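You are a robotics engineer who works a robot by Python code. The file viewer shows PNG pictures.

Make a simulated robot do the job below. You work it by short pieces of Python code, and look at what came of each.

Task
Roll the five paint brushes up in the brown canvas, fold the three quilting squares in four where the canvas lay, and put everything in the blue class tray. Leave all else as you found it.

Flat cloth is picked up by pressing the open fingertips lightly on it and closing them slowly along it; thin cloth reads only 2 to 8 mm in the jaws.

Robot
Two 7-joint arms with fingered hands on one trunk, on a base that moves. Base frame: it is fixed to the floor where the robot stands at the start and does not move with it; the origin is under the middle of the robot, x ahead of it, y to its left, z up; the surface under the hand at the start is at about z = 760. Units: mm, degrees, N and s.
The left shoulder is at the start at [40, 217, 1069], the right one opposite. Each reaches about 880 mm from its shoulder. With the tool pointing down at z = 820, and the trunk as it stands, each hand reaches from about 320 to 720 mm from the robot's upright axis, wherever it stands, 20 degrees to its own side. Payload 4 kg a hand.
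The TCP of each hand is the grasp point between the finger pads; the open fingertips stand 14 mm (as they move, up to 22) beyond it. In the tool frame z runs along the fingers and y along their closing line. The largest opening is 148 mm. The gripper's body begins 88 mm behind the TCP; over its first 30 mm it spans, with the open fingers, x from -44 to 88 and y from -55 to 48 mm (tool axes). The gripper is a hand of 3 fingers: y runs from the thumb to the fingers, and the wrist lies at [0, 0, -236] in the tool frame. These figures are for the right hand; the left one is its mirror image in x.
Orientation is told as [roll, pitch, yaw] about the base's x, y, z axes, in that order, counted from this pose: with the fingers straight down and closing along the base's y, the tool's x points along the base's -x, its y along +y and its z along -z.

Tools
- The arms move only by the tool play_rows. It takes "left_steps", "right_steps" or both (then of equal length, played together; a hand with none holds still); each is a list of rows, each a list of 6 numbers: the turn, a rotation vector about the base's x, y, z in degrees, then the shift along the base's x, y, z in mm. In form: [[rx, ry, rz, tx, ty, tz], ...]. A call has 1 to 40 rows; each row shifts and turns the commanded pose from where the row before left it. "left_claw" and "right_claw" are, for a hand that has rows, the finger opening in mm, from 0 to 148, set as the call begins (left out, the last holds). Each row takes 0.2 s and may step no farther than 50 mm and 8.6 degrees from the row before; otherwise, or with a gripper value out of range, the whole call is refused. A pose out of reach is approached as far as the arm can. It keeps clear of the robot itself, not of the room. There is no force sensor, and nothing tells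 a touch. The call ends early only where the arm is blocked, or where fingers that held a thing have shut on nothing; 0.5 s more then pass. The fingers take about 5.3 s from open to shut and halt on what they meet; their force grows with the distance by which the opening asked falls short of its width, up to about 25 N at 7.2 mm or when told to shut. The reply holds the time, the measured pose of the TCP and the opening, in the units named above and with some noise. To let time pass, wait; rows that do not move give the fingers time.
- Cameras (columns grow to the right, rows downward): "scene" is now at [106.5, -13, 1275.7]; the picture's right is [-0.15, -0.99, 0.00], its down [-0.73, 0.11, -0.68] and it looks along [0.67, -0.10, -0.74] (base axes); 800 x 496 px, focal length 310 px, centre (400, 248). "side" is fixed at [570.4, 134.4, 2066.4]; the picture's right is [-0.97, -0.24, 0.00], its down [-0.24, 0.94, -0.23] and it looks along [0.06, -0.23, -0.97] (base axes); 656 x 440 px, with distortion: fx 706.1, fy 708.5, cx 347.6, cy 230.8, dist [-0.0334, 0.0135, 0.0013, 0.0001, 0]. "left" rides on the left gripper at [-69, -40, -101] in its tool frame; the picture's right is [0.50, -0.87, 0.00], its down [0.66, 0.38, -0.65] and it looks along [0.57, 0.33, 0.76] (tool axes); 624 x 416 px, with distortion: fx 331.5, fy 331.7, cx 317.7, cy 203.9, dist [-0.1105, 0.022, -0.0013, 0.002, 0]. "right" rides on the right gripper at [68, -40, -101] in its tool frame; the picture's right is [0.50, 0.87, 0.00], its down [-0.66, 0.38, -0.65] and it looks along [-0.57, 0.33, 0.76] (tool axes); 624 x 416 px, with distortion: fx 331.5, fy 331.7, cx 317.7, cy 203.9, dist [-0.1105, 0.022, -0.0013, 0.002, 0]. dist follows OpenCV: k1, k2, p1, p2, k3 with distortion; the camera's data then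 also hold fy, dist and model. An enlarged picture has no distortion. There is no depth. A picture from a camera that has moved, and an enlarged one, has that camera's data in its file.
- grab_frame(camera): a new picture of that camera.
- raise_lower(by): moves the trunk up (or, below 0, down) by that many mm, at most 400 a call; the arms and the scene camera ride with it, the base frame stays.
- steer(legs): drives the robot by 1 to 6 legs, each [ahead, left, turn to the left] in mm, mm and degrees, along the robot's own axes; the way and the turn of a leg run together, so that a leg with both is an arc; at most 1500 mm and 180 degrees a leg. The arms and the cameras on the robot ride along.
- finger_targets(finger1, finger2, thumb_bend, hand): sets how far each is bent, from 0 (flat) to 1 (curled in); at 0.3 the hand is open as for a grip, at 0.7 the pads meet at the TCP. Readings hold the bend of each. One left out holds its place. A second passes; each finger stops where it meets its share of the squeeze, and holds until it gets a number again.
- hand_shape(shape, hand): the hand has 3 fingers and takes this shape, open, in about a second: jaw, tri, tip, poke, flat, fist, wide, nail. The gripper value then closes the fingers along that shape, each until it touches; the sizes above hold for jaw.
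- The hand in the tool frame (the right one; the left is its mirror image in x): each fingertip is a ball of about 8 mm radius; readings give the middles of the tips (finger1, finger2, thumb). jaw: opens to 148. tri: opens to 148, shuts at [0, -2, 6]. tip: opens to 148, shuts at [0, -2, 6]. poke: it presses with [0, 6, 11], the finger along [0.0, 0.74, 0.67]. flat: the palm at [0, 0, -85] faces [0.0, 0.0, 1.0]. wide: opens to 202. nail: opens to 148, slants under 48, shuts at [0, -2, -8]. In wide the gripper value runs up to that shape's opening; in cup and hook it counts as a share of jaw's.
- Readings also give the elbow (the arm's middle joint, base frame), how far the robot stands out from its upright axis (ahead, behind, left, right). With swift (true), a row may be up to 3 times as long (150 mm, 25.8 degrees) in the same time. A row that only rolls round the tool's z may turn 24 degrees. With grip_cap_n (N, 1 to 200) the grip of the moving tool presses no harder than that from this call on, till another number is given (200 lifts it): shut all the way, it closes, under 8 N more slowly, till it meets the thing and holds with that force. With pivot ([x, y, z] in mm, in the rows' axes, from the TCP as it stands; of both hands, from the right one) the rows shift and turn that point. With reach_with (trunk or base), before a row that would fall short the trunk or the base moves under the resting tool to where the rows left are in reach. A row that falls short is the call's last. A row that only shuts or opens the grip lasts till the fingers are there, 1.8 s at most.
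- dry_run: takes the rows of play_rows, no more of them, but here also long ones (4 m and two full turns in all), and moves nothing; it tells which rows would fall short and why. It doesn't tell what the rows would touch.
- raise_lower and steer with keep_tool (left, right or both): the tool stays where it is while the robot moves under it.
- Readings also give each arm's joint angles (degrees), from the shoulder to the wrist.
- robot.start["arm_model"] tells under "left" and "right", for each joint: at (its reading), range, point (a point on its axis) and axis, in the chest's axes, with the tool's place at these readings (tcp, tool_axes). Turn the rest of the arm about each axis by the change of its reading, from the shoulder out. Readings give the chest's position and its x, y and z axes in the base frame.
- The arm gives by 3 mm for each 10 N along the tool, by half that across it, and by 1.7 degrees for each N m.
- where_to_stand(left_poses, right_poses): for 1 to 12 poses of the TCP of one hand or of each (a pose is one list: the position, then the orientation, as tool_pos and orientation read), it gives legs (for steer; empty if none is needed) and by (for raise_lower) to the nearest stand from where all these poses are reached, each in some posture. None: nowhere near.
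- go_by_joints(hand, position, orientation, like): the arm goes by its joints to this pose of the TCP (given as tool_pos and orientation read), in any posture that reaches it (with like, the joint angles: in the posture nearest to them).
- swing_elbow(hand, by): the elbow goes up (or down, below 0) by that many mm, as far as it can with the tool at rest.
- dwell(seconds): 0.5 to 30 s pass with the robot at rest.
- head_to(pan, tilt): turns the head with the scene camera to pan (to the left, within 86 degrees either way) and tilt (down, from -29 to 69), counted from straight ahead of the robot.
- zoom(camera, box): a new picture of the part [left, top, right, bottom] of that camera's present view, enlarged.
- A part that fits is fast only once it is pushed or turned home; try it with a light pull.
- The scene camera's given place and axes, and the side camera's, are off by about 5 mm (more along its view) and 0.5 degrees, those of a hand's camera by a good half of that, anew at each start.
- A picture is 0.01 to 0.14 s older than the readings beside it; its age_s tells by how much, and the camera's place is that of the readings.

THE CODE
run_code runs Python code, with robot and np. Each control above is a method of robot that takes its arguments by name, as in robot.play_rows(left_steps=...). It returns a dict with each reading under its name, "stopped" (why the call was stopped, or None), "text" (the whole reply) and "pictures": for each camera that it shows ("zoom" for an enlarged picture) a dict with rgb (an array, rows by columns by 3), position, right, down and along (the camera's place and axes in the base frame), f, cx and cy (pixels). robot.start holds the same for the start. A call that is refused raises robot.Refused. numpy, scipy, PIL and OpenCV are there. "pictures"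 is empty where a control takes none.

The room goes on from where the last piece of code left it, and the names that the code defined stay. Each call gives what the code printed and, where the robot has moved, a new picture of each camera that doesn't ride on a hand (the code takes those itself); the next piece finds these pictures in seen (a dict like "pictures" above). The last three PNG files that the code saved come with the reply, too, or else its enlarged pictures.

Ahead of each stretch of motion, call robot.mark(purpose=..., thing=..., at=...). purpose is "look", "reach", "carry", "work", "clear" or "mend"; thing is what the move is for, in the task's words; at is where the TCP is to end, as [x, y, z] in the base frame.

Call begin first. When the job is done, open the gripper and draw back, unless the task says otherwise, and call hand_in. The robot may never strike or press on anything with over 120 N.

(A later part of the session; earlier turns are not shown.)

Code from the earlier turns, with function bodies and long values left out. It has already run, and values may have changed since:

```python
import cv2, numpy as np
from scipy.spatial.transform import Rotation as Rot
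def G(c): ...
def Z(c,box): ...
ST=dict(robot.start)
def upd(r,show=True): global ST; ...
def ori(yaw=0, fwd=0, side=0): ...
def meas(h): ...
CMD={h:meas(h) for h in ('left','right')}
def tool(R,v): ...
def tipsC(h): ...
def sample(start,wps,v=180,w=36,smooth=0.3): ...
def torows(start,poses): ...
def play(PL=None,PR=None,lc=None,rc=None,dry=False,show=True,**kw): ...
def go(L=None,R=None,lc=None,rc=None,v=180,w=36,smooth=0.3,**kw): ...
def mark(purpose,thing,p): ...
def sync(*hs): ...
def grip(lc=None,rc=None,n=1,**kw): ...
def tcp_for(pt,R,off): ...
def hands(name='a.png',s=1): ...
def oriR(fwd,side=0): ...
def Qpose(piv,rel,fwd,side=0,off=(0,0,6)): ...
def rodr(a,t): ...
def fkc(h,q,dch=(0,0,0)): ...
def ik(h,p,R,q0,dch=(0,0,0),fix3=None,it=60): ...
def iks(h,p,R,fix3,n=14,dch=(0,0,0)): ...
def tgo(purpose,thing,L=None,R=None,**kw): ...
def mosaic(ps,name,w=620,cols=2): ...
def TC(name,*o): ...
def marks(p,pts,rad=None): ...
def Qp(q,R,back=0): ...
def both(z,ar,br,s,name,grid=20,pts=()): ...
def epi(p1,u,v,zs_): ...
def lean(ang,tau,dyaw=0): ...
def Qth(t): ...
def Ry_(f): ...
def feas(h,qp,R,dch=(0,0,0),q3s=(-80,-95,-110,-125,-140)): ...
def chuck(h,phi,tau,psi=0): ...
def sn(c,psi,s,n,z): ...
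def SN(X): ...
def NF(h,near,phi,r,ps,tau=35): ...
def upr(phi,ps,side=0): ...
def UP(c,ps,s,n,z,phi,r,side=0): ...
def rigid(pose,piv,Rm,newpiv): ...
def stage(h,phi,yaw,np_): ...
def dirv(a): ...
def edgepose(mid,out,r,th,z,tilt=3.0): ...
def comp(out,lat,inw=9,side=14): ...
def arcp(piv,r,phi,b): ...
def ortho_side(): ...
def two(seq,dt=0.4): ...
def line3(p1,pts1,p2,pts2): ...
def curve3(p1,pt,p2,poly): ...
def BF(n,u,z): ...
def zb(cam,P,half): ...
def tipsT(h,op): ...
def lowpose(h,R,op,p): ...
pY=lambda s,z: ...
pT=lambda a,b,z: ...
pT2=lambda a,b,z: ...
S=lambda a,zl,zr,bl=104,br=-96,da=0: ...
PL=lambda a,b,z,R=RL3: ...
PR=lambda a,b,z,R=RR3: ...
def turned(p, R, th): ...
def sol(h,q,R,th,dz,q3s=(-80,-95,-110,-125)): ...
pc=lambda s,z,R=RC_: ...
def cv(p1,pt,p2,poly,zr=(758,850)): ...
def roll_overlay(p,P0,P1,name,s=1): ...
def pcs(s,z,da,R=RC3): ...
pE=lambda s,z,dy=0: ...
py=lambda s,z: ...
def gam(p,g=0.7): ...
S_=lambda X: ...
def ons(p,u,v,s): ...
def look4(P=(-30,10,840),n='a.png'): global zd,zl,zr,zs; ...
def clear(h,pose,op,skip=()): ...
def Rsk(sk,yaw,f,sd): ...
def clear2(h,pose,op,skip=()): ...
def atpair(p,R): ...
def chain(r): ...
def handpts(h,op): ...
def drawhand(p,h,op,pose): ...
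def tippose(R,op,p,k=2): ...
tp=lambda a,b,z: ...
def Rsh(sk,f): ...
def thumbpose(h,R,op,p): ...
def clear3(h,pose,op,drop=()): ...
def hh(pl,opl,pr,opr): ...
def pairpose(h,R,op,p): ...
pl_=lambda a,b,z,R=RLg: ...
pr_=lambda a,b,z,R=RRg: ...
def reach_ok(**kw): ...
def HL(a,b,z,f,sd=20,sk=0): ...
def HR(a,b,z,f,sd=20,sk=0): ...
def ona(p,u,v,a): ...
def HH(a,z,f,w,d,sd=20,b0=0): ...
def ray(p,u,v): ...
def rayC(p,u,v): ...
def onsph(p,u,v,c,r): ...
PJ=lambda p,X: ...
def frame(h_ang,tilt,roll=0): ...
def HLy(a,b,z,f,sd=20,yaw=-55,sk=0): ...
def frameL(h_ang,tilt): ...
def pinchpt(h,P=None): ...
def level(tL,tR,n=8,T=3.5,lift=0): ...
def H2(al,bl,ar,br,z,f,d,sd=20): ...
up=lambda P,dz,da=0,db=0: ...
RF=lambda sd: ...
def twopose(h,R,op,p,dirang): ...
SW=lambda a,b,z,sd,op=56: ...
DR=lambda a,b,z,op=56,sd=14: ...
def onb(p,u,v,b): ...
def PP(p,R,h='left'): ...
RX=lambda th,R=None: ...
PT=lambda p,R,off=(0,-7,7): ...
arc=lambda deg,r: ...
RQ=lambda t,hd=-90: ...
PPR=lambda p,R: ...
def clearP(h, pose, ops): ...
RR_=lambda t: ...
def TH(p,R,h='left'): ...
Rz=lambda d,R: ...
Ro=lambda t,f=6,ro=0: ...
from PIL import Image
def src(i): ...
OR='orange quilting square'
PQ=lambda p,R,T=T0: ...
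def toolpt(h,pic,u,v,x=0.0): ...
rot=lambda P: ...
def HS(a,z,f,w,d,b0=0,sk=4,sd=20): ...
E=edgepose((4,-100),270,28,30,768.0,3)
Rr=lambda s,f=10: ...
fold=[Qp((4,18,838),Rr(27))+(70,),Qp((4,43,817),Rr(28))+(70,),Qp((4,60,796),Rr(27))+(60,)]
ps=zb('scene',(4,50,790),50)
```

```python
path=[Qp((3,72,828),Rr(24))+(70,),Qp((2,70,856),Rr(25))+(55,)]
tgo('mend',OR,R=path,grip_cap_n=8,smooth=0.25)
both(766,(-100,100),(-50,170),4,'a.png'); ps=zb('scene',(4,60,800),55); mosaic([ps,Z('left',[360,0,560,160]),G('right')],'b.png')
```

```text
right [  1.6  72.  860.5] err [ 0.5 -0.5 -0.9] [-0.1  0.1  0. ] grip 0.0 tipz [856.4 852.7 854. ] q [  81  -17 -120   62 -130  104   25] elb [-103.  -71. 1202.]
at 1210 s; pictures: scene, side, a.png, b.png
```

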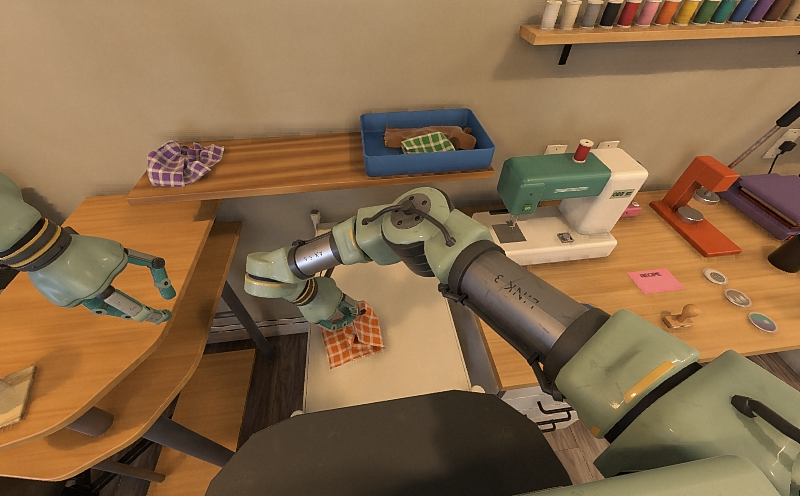

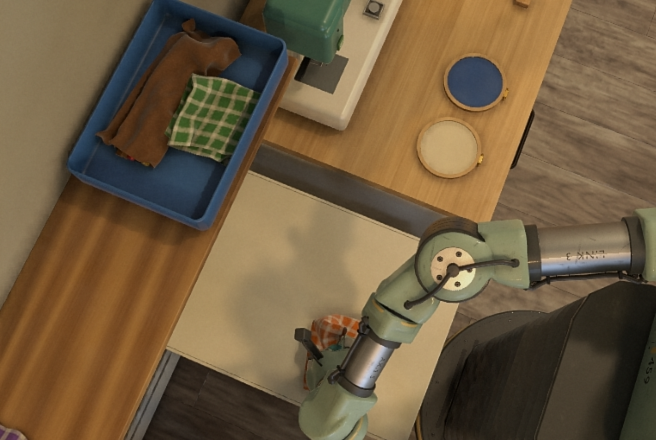

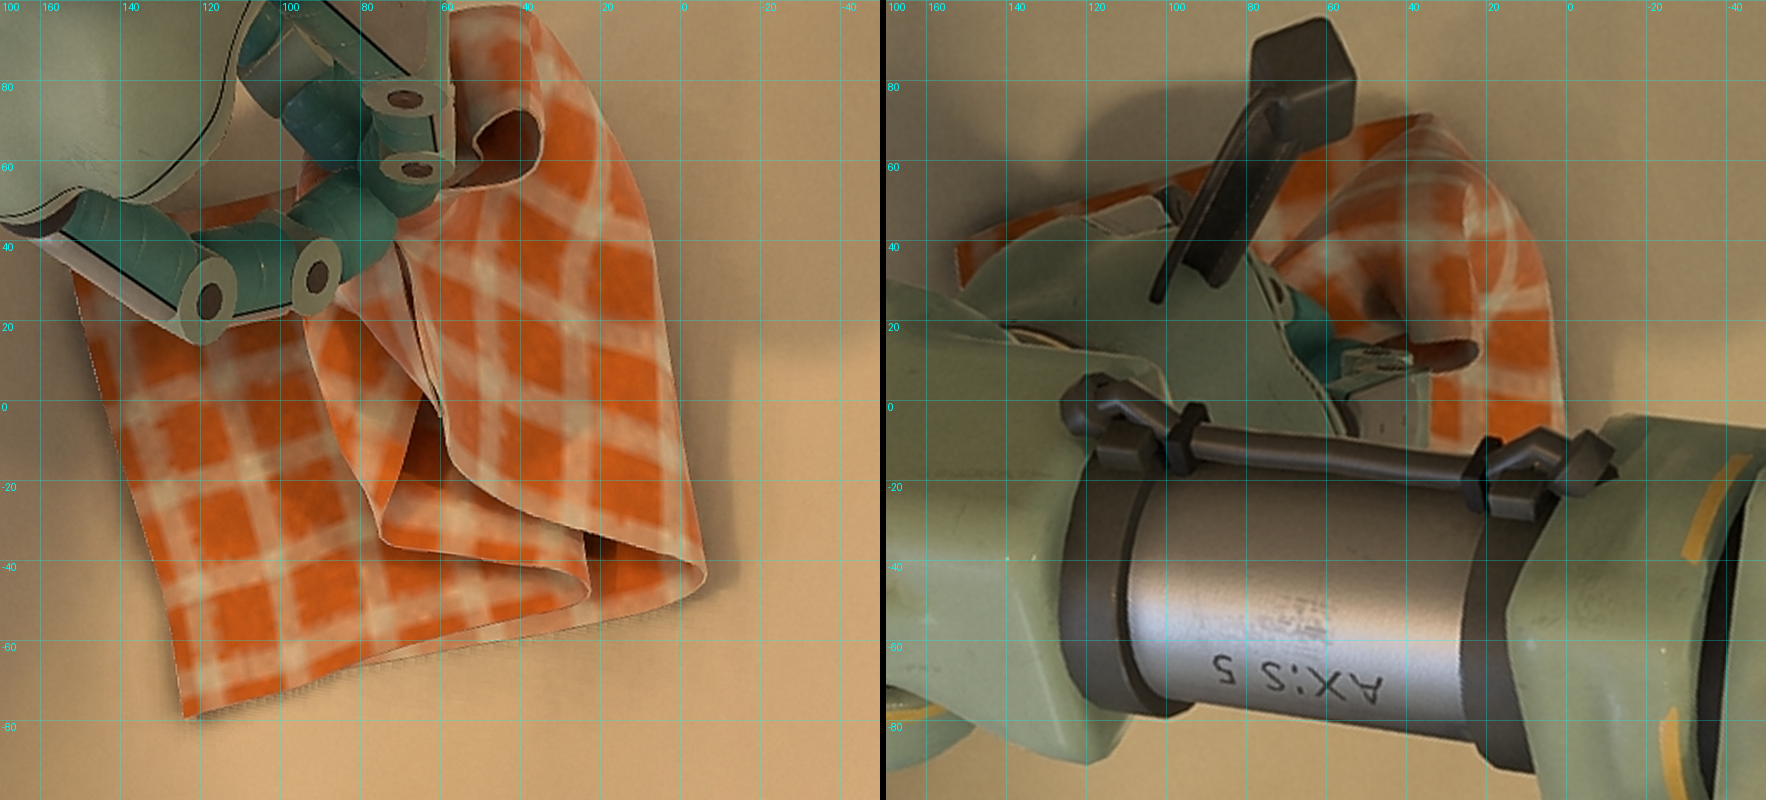

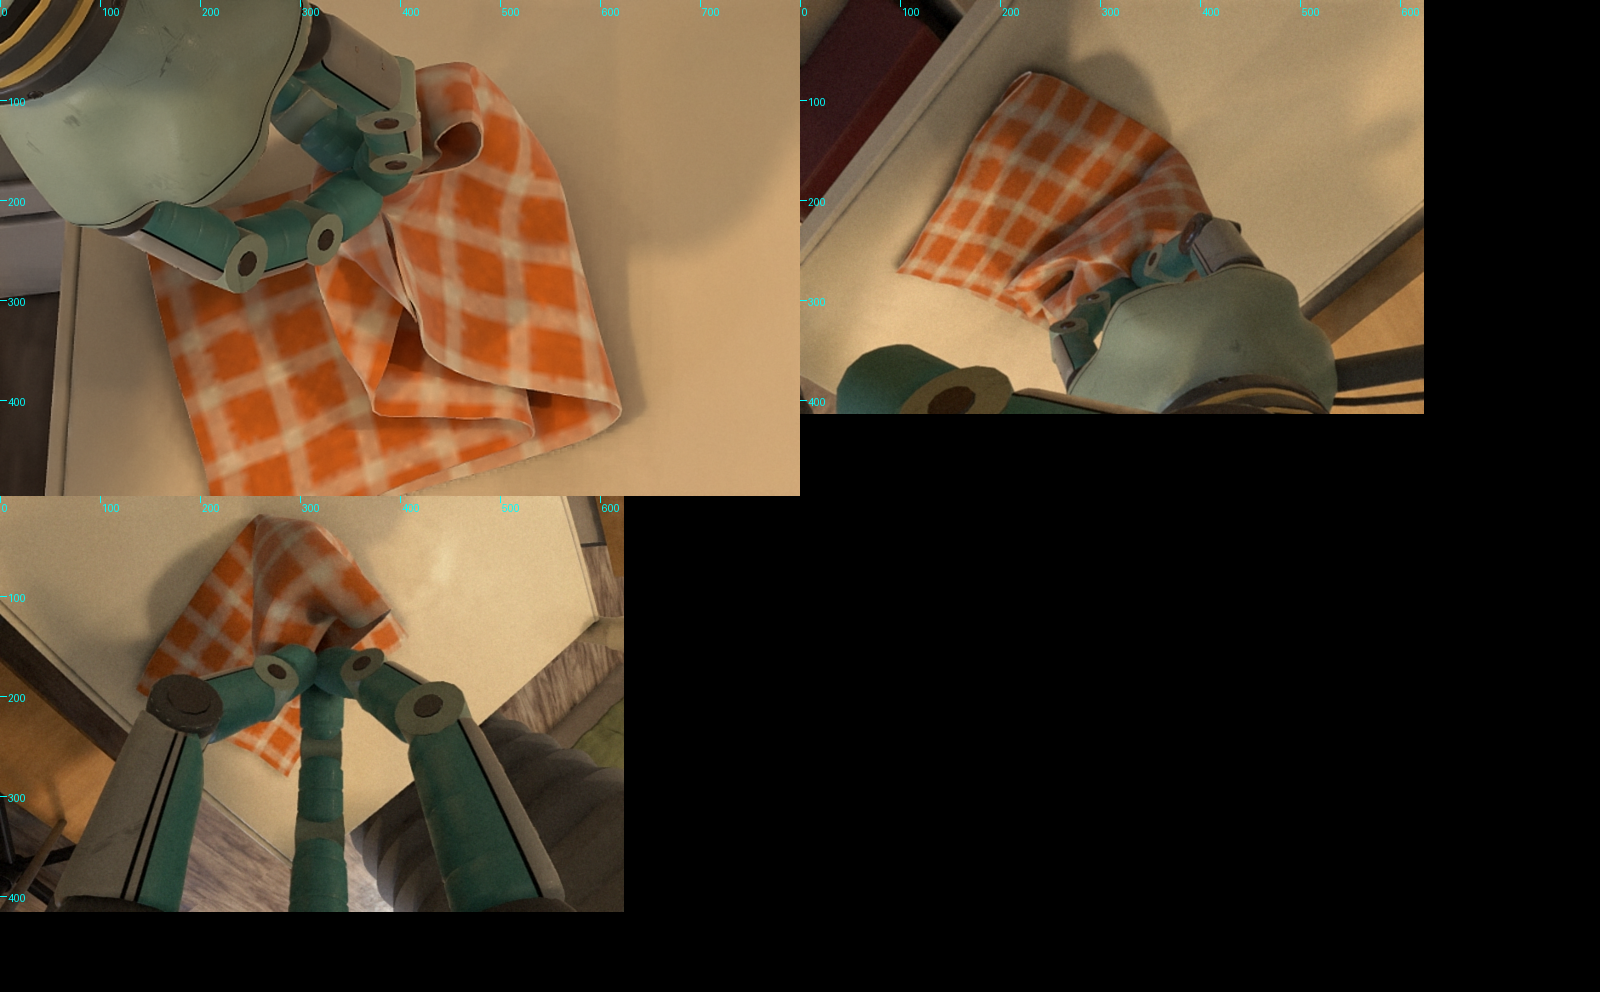

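```python
R0=E[1]; Rz=lambda d,R: Rot.from_euler('z',d,degrees=True)*R
path=[Qp((8,15,864),Rr(16,7))+(100,),Qp((18,-42,838),Rr(6,3))+(100,),Qp((25,-84,797),Rz(4,R0))+(85,),Qp((27,-104,777),Rz(6,R0))+(55,),Qp((27,-120,772),Rz(6,R0))+(35,)]
tgo('mend',OR,R=path,grip_cap_n=8,smooth=0.3)
both(764,(-100,120),(-160,160),2.8,'a.png'); hands('b.png')
```

```text
right [  27.2 -120.3  777.7] err [ 0.2 -0.6 -0.3] [-0.2  0.1 -0. ] grip 0.0 tipz [771.1 771.5 771. ] q [  73   22 -111   81 -126   75   10] elb [-101. -317. 1157.]
at 1214 s; pictures: scene, side, a.png, b.png
```

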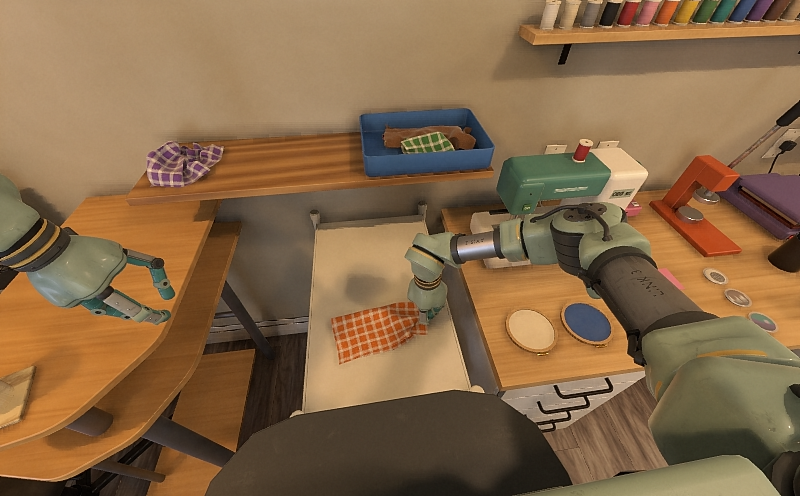

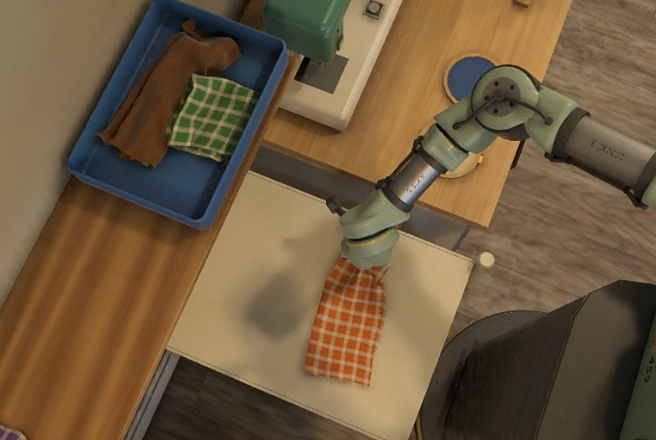

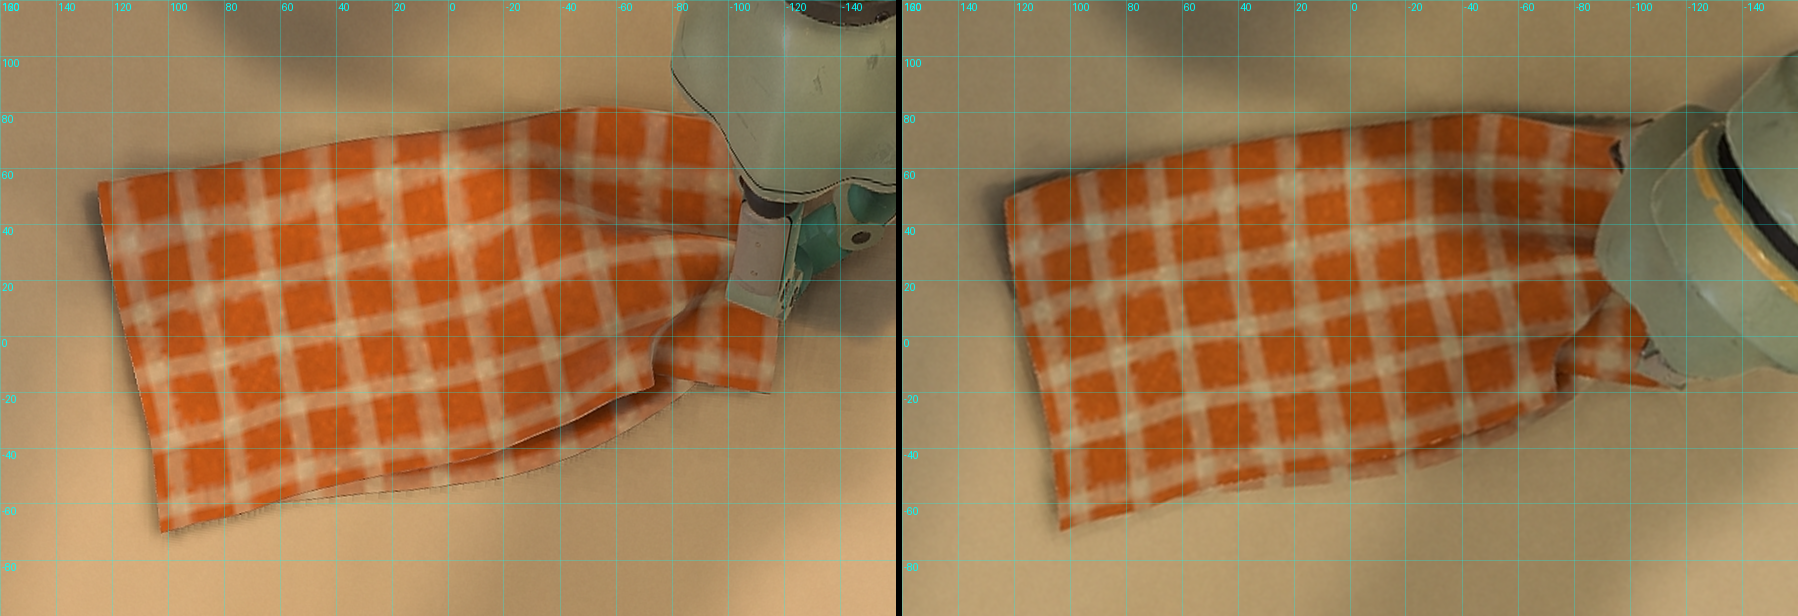

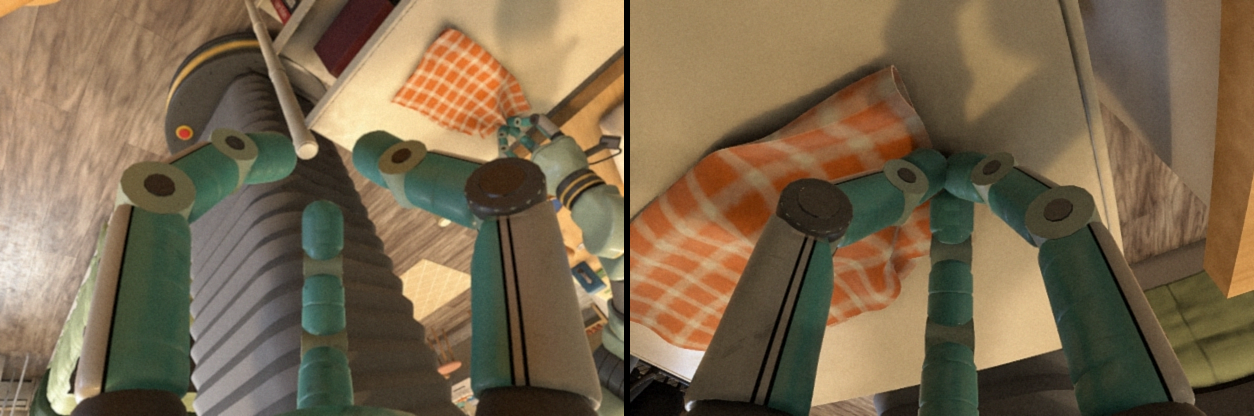

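```python
E3=up(CMD['right'],-2.6)
tgo('mend',OR,R=[E3+(15,)],grip_cap_n=8,smooth=0.1)
tgo('mend',OR,R=[up(E3,0,1,-12)+(10,),('wait',0.6)],rc=50,smooth=0.1,grip_cap_n=200)
tgo('mend',OR,R=[up(E3,30,0,-8)+(60,),up(E3,55,0,15)+(70,)],smooth=0.2)
both(764,(-100,120),(-160,160),2.8,'a.png'); hands('b.png')
```

```text
right [  27.4 -120.8  776.5] err [ 0.5 -1.1  1.1] [-0.1  0.  -0. ] grip 0.0 tipz [769.9 770.3 769.8] q [  73   22 -111   80 -126   75   10] elb [-101. -317. 1156.]
right [  28.5 -132.5  776.3] err [ 0.5 -0.8  0.9] [-0.1  0.  -0. ] grip 50.2 tipz [772.4 768.6 769. ] q [  73   24 -111   81 -126   74   10] elb [-103. -325. 1157.]
right [  27.4 -105.9  830. ] err [ 0.4 -1.2 -0.4] [-0.2  0.1 -0. ] grip 49.9 tipz [826.1 822.4 822.7] q [  78   23 -110   87 -125   80   12] elb [ -91. -318. 1191.]
at 1219 s; pictures: scene, side, a.png, b.png
```

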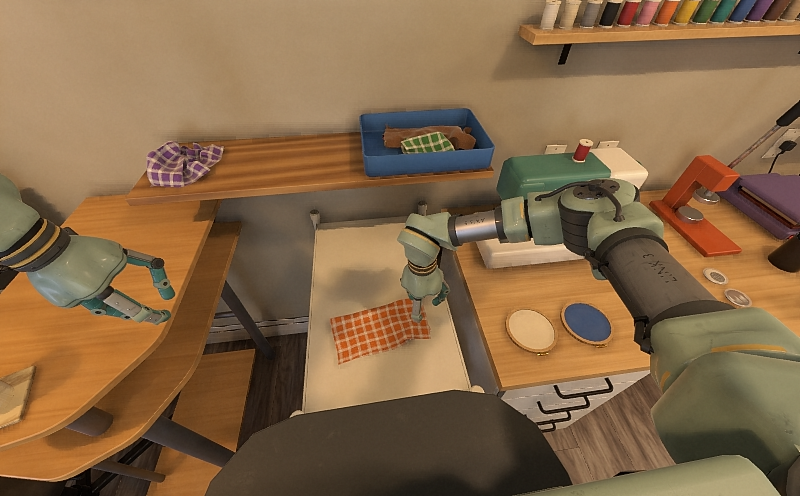

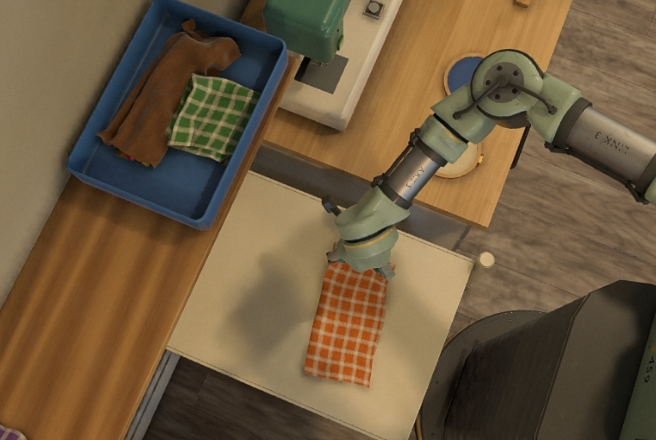

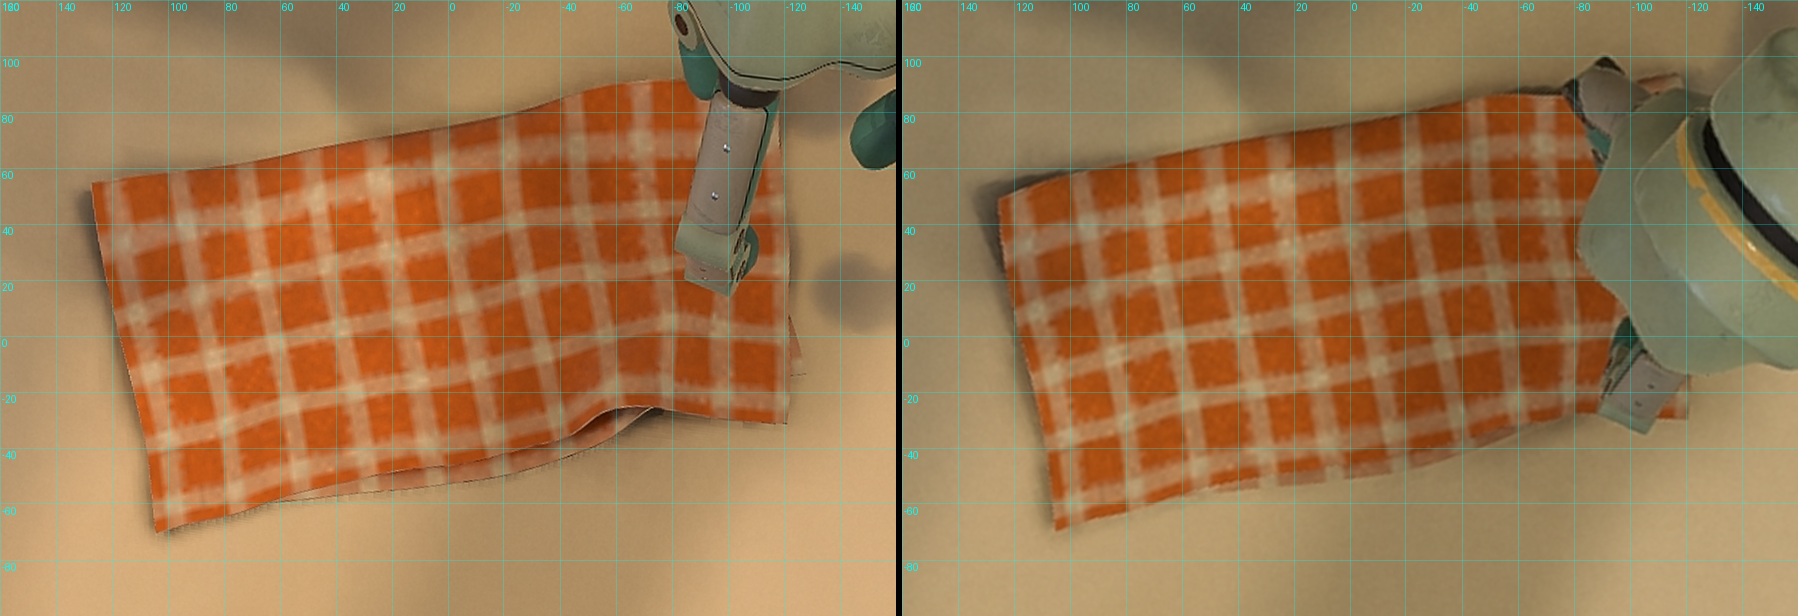

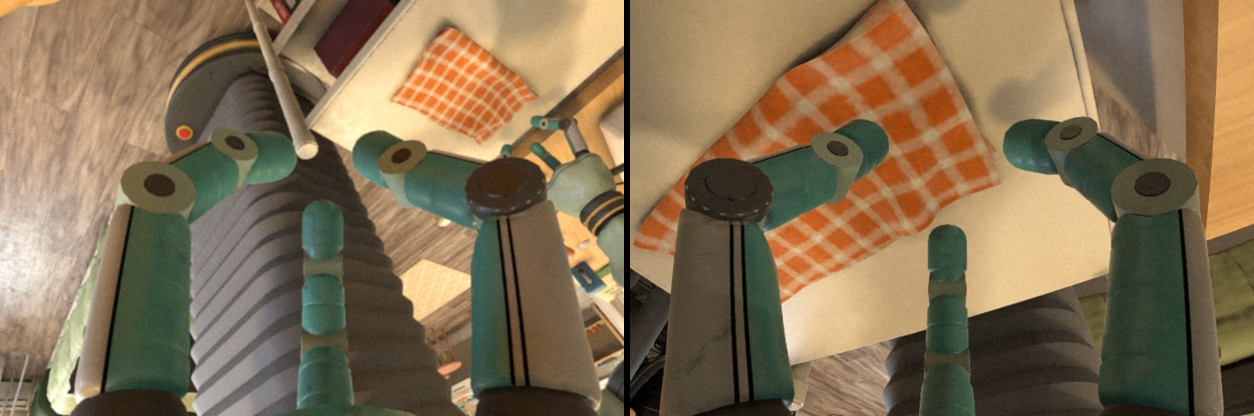

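```python
cen=np.array([13.,-4,768.0]); hd=99.5
mark('reach',OR,cen)
upd(robot.finger_targets(finger1=0.68,finger2=0.68,thumb_bend=0.45,hand='right'),False); T=np.array(ST['right_fingertips']); print(T)
RM=frame(hd,0,90)
mid=((T[0]+T[1])/2+T[2])/2; mid[0]=0; print(mid)
M=PT(cen,RM,mid)
tgo('reach',OR,R=[up(M,24)+(120,),up(M,6)+(45,),M+(15,)],w=45,grip_cap_n=200)
print(tipsC('right'))
ps=zb('scene',(13,-4,765),70); mosaic([ps,G('right')],'a.png')
```

```text
[[ 10.3   5.6   6.8]
 [-11.1   5.7   5.8]
 [  0.  -54.4   5.6]]
[  0.  -24.4   5.9]
Traceback (most recent call last):
  File "code460", line 7, in <module>
    tgo('reach',OR,R=[up(M,24)+(120,),up(M,6)+(45,),M+(15,)],w=45,grip_cap_n=200)
    ~~~^^^^^^^^^^^^^^^^^^^^^^^^^^^^^^^^^^^^^^^^^^^^^^^^^^^^^^^^^^^^^^^^^^^^^^^^^^
  File "code32", line 10, in tgo
    mark(purpose,thing,last[-1][0] if last else CMD['right' if R is not None else 'left'][0]); return go(L=L,R=R,**kw)
                                                                                                      ~~^^^^^^^^^^^^^^
  File "code11", line 50, in go
    return play(None if L is None else sample(CMD['left'],L,v,w,smooth),None if R is None else sample(CMD['right'],R,v,w,smooth),lc,rc,**kw)
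  File "code11", line 41, in play
    r=upd(robot.play_rows(**a,**kw),False)
          ~~~~~~~~~~~~~~~^^^^^^^^^^
Refused: row 3 steps farther than a row can; nothing moved
at 1220 s; pictures: scene, side
```

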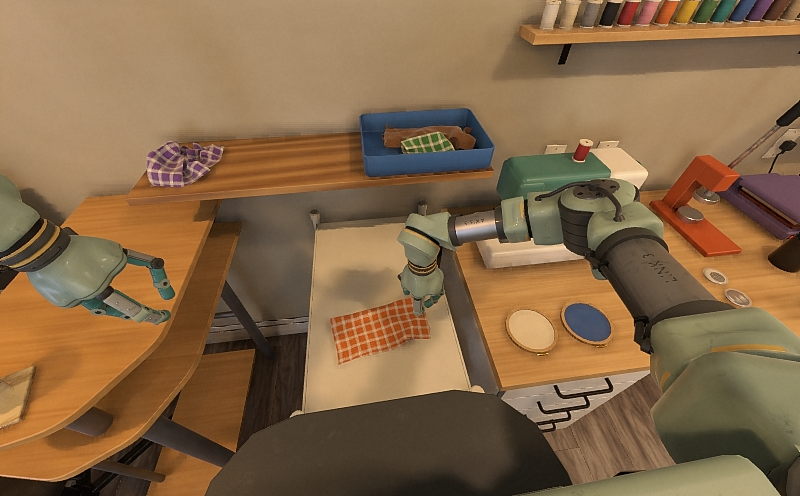

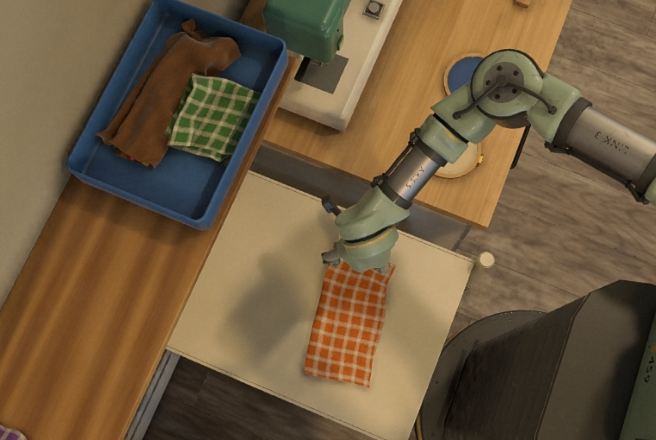

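```python
tgo('reach',OR,R=[up(M,24)+(120,),up(M,6)+(45,),M+(15,)],w=41,grip_cap_n=200)
print(tipsC('right'))
ps=zb('scene',(13,-4,765),70); mosaic([ps,G('right')],'a.png')
```

```text
right [ 18.1 -29.2 774.9] err [ 1.1 -1.2  0.9] [ 0.1  0.2 -0. ] grip 45.6 tipz [768.7 768.7 769.4] q [  75   10 -117   76 -117   68  -46] elb [ -84. -245. 1164.]
[[ 29.  -33.1 768.7]
 [  8.9 -36.  768.7]
 [  9.1  24.4 769.4]]
at 1223 s; pictures: scene, side, a.png
```

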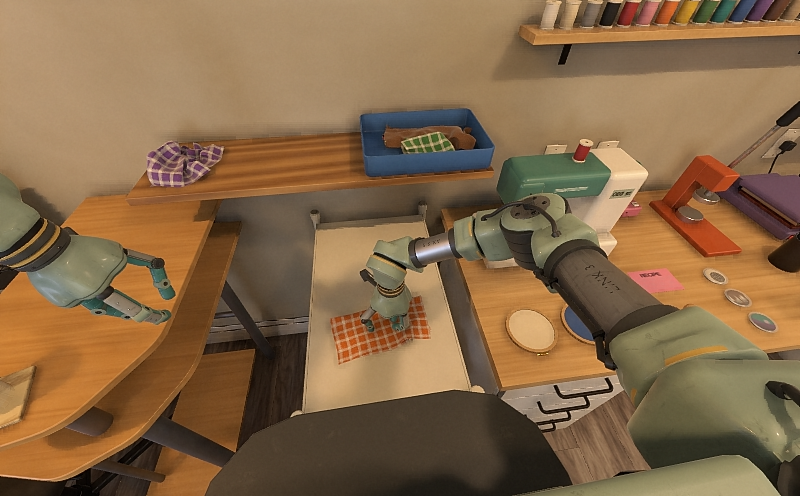

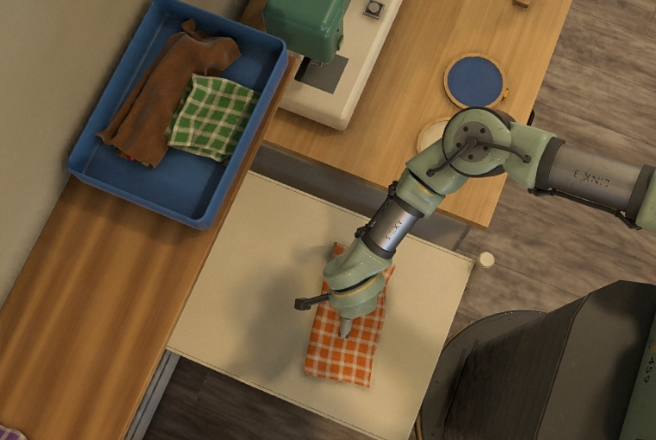

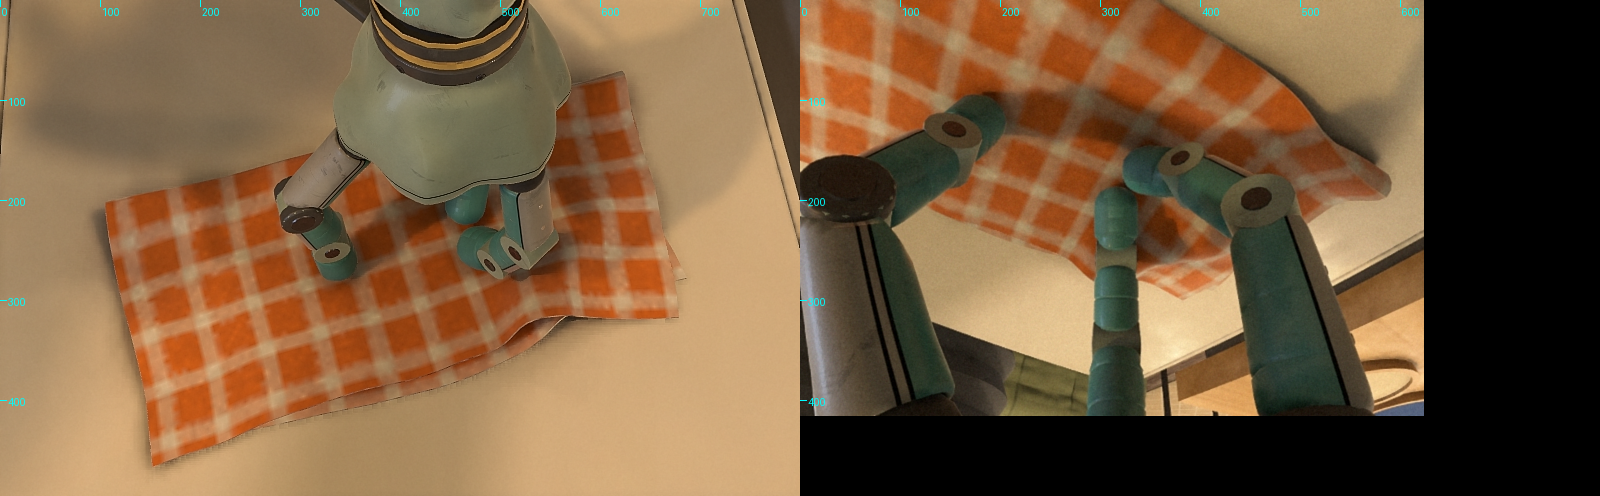

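```python
M2=(M[0]+dirv(hd)*20+np.array([0,0,-0.4]),M[1])
tgo('work',OR,R=[M2+(6.3,),('wait',0.2)],rc=0,smooth=0.1,grip_cap_n=200)
print(ST['right_fingertips'])
ps=zb('scene',(13,-4,765),70); mosaic([ps,G('right'),Z('left',[370,0,570,150]),Z('right',[230,90,410,210])],'a.png')
```

```text
right [ 15.3 -10.2 775.1] err [ 1.6 -1.9  1.5] [ 0.1  0.1 -0.1] grip 3.2 tipz [769.1 770.5 770.2] q [  75    8 -117   74 -117   68  -45] elb [ -83. -229. 1162.]
[[3.1, 2.2, 6.0], [-6.2, 0.6, 4.6], [0.3, -13.7, 4.9]]
at 1230 s; pictures: scene, side, a.png
```

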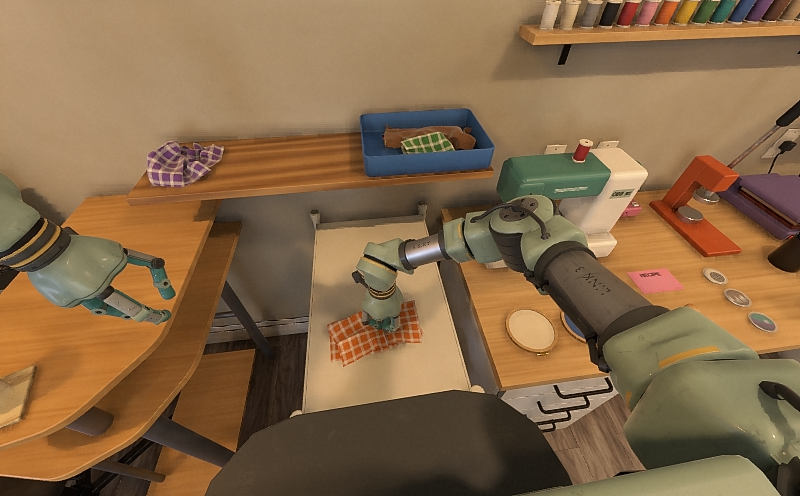

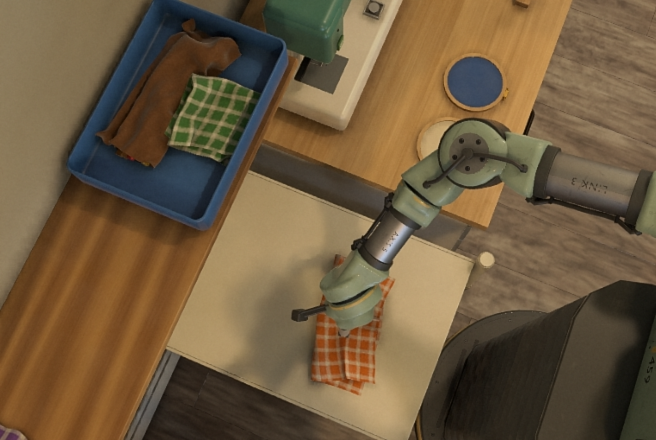

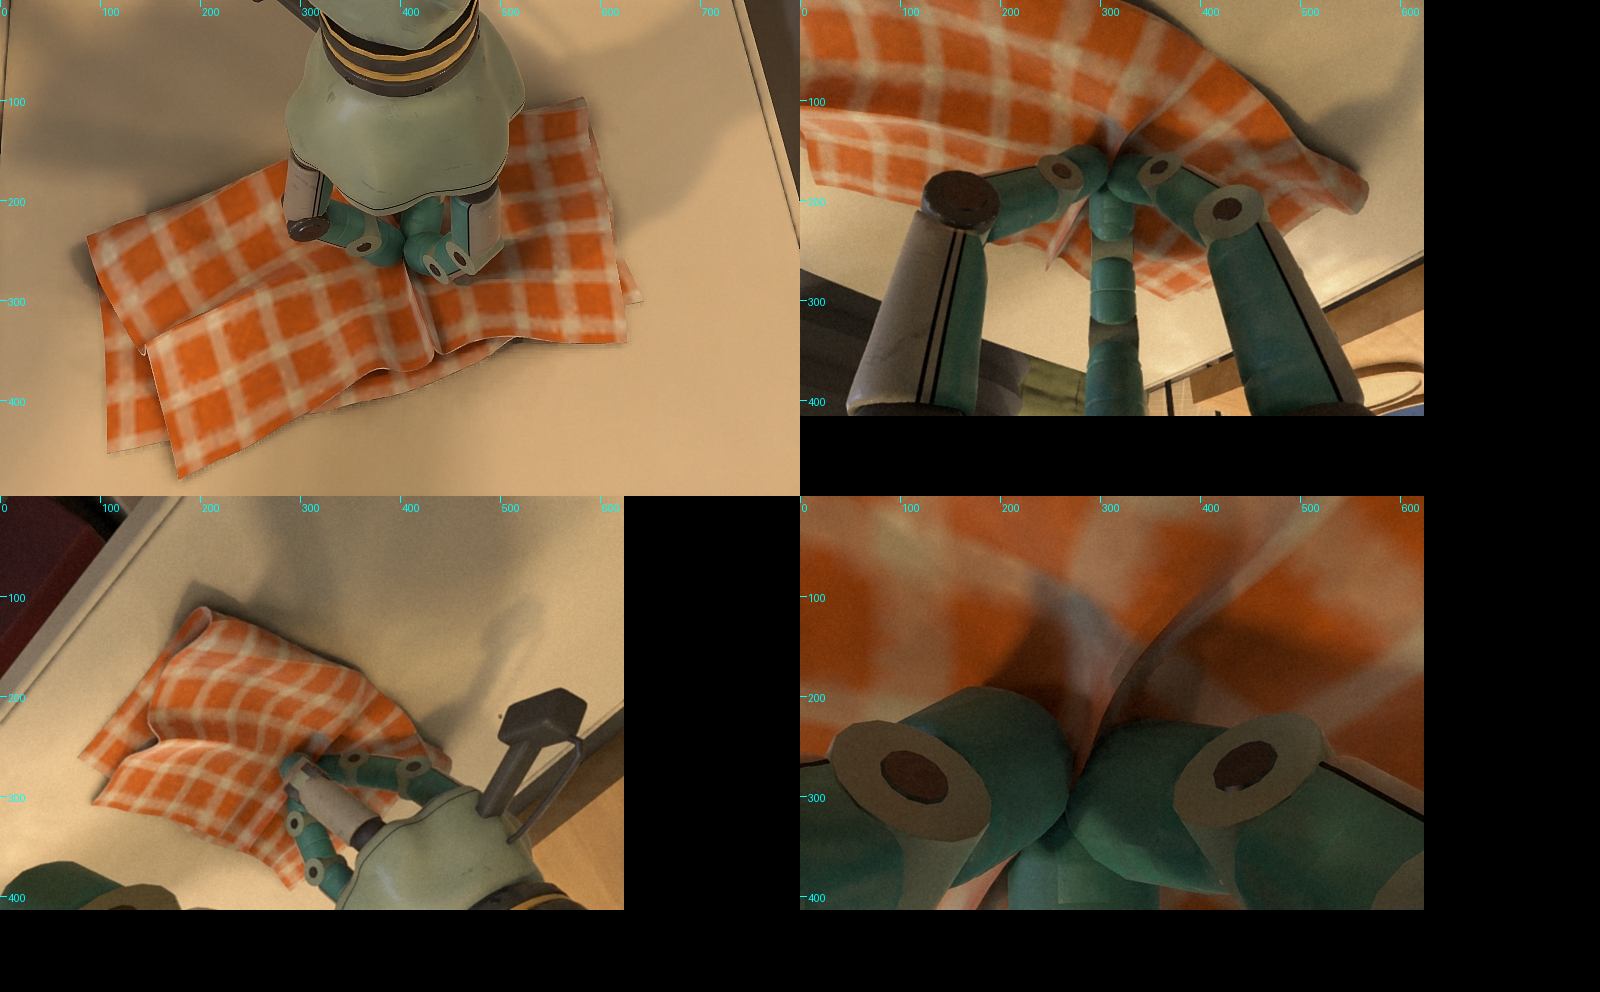

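```python
mark('mend',OR,CMD['right'][0])
upd(robot.finger_targets(thumb_bend=0.43,hand='right'),False); print(ST['right_fingertips'],tipsC('right'))
ps=zb('scene',(13,-4,765),70); mosaic([ps,G('right'),Z('left',[370,0,570,150]),zb('side',(13,30,765),100)],'a.png')
```

```text
[[2.6, -11.7, 1.9], [-6.9, -11.8, 2.2], [-0.3, -56.1, 6.1]] [[ 15.4   2.6 772.3]
 [  6.    1.1 772. ]
 [  5.2  45.9 768.4]]
at 1231 s; pictures: scene, side, a.png
```

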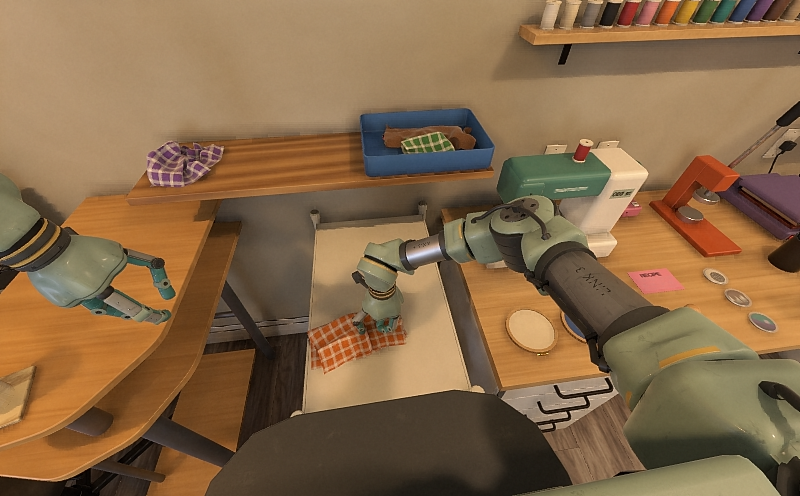

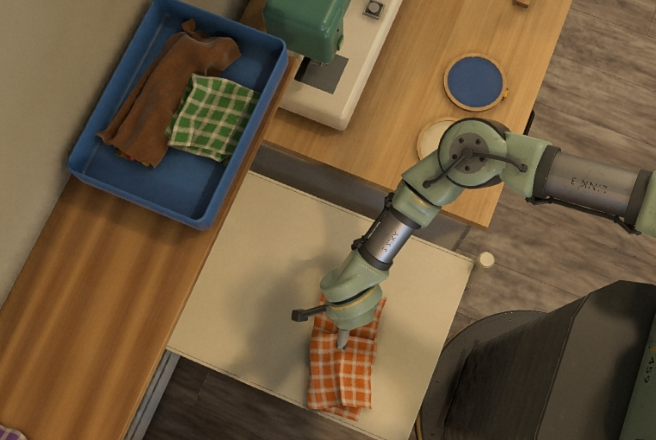

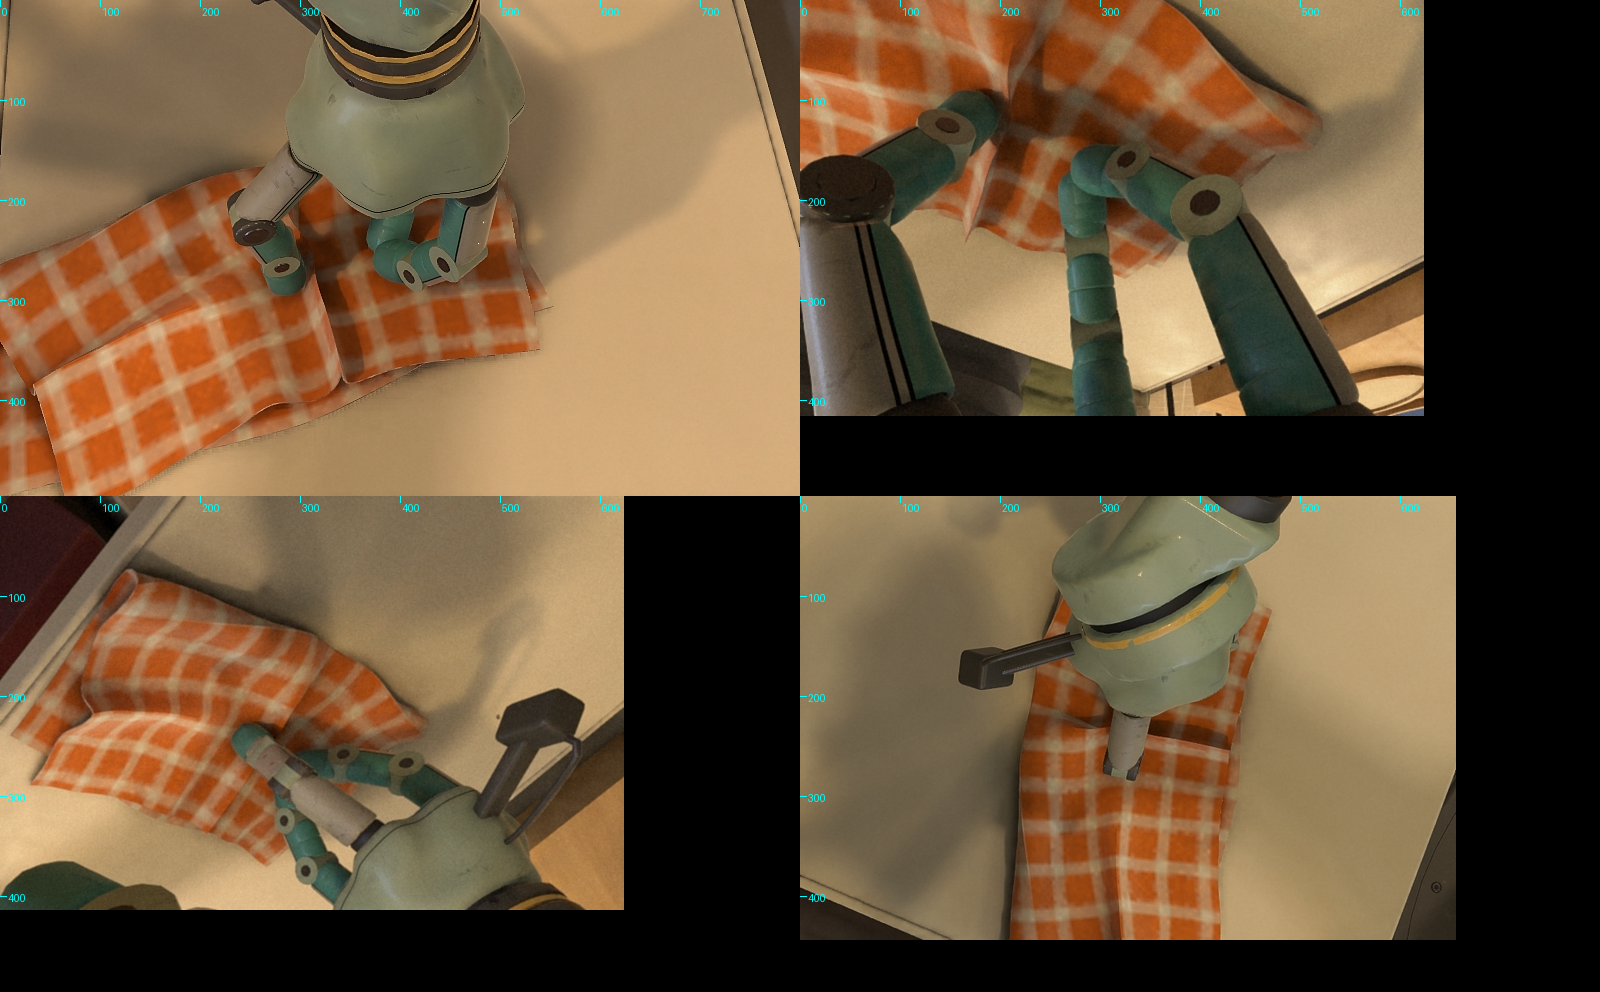

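```python
mark('mend',OR,CMD['right'][0])
upd(robot.finger_targets(finger1=0.66,finger2=0.66,hand='right'),False); print(ST['right_fingertips'],tipsC('right'))
p1=zb('scene',(5,40,765),80); d1_=zb('side',(13,50,765),110)
mosaic([p1,d1_],'a.png')
```

```text
[[10.7, 6.1, 5.1], [-11.0, 6.1, 5.0], [0.2, -57.2, 6.7]] [[ 25.6 -13.1 769.1]
 [  4.2 -16.7 769.3]
 [  4.8  47.6 767.8]]
at 1232 s; pictures: scene, side, a.png
```

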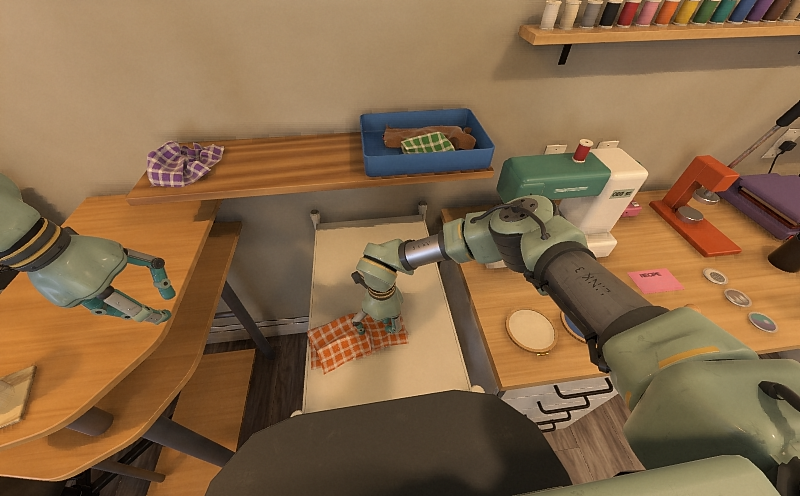

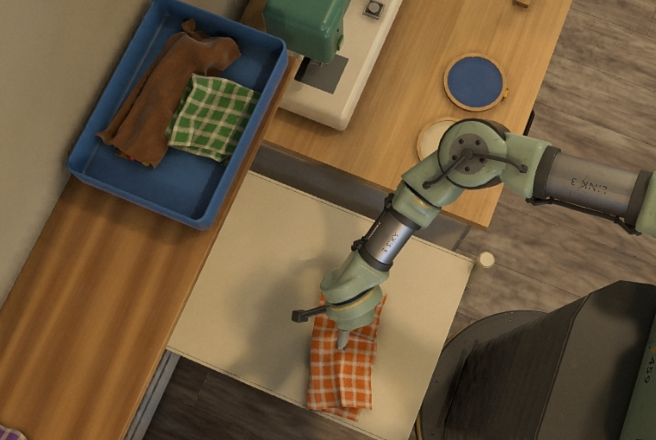

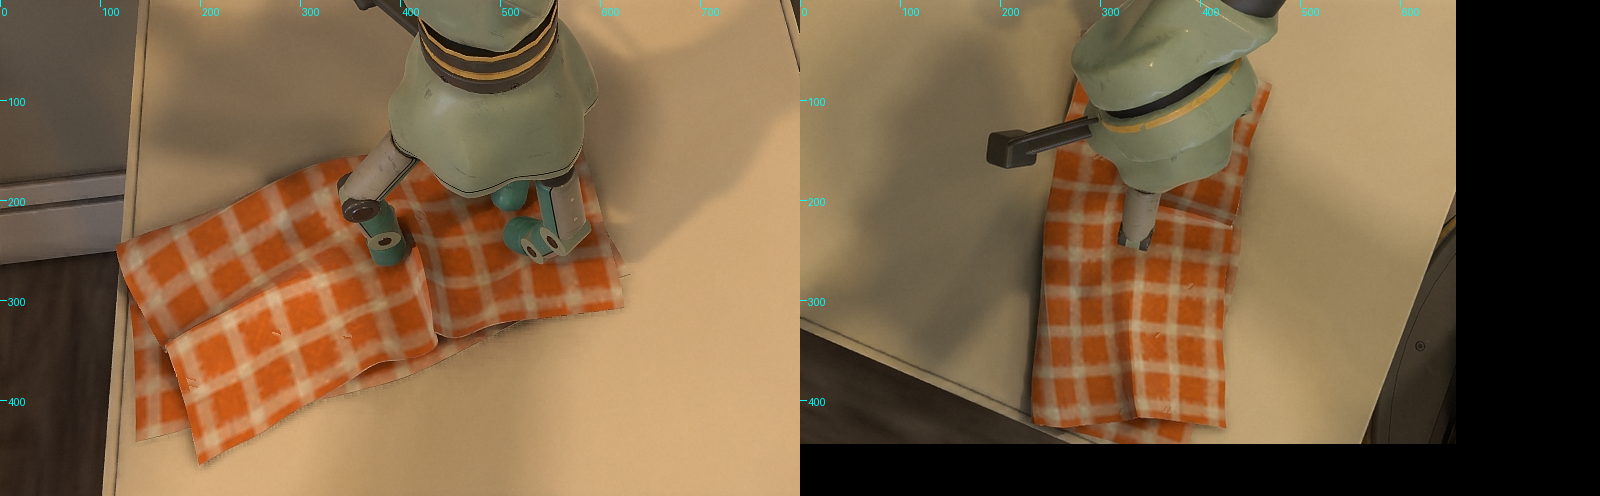

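```python
p_,R_=CMD['right']; th=p_+tool(R_,ST['right_fingertips'][2])
Rn=frame(hd,1.2,90); Pn=(th-tool(Rn,ST['right_fingertips'][2])+np.array([0,0,-0.1]),Rn)
tgo('mend',OR,R=[Pn+(10,)],smooth=0.1); print(tipsC('right'))
upd(robot.finger_targets(thumb_bend=0.28,hand='right'),False); print(ST['right_fingertips'],tipsC('right'))
p1=zb('scene',(5,50,765),80); d1_=zb('side',(13,50,765),110)
mosaic([p1,d1_],'a.png')
```

```text
right [ 14.7  -9.2 774.2] err [ 1.  -0.8  1.9] [-0.1 -0.   0. ] grip 50.1 tipz [769.  769.1 768.6] q [  75    9 -116   74 -117   68  -45] elb [ -84. -232. 1160.]
[[ 26.3 -13.6 769. ]
 [  4.9 -16.9 769.1]
 [  5.5  47.4 768.6]]
[[10.7, 6.3, 5.1], [-11.0, 6.1, 5.0], [-0.1, -81.3, 6.2]] [[ 26.5 -13.6 768.9]
 [  5.1 -17.  769. ]
 [  1.4  71.  769.6]]
at 1234 s; pictures: scene, side, a.png
```

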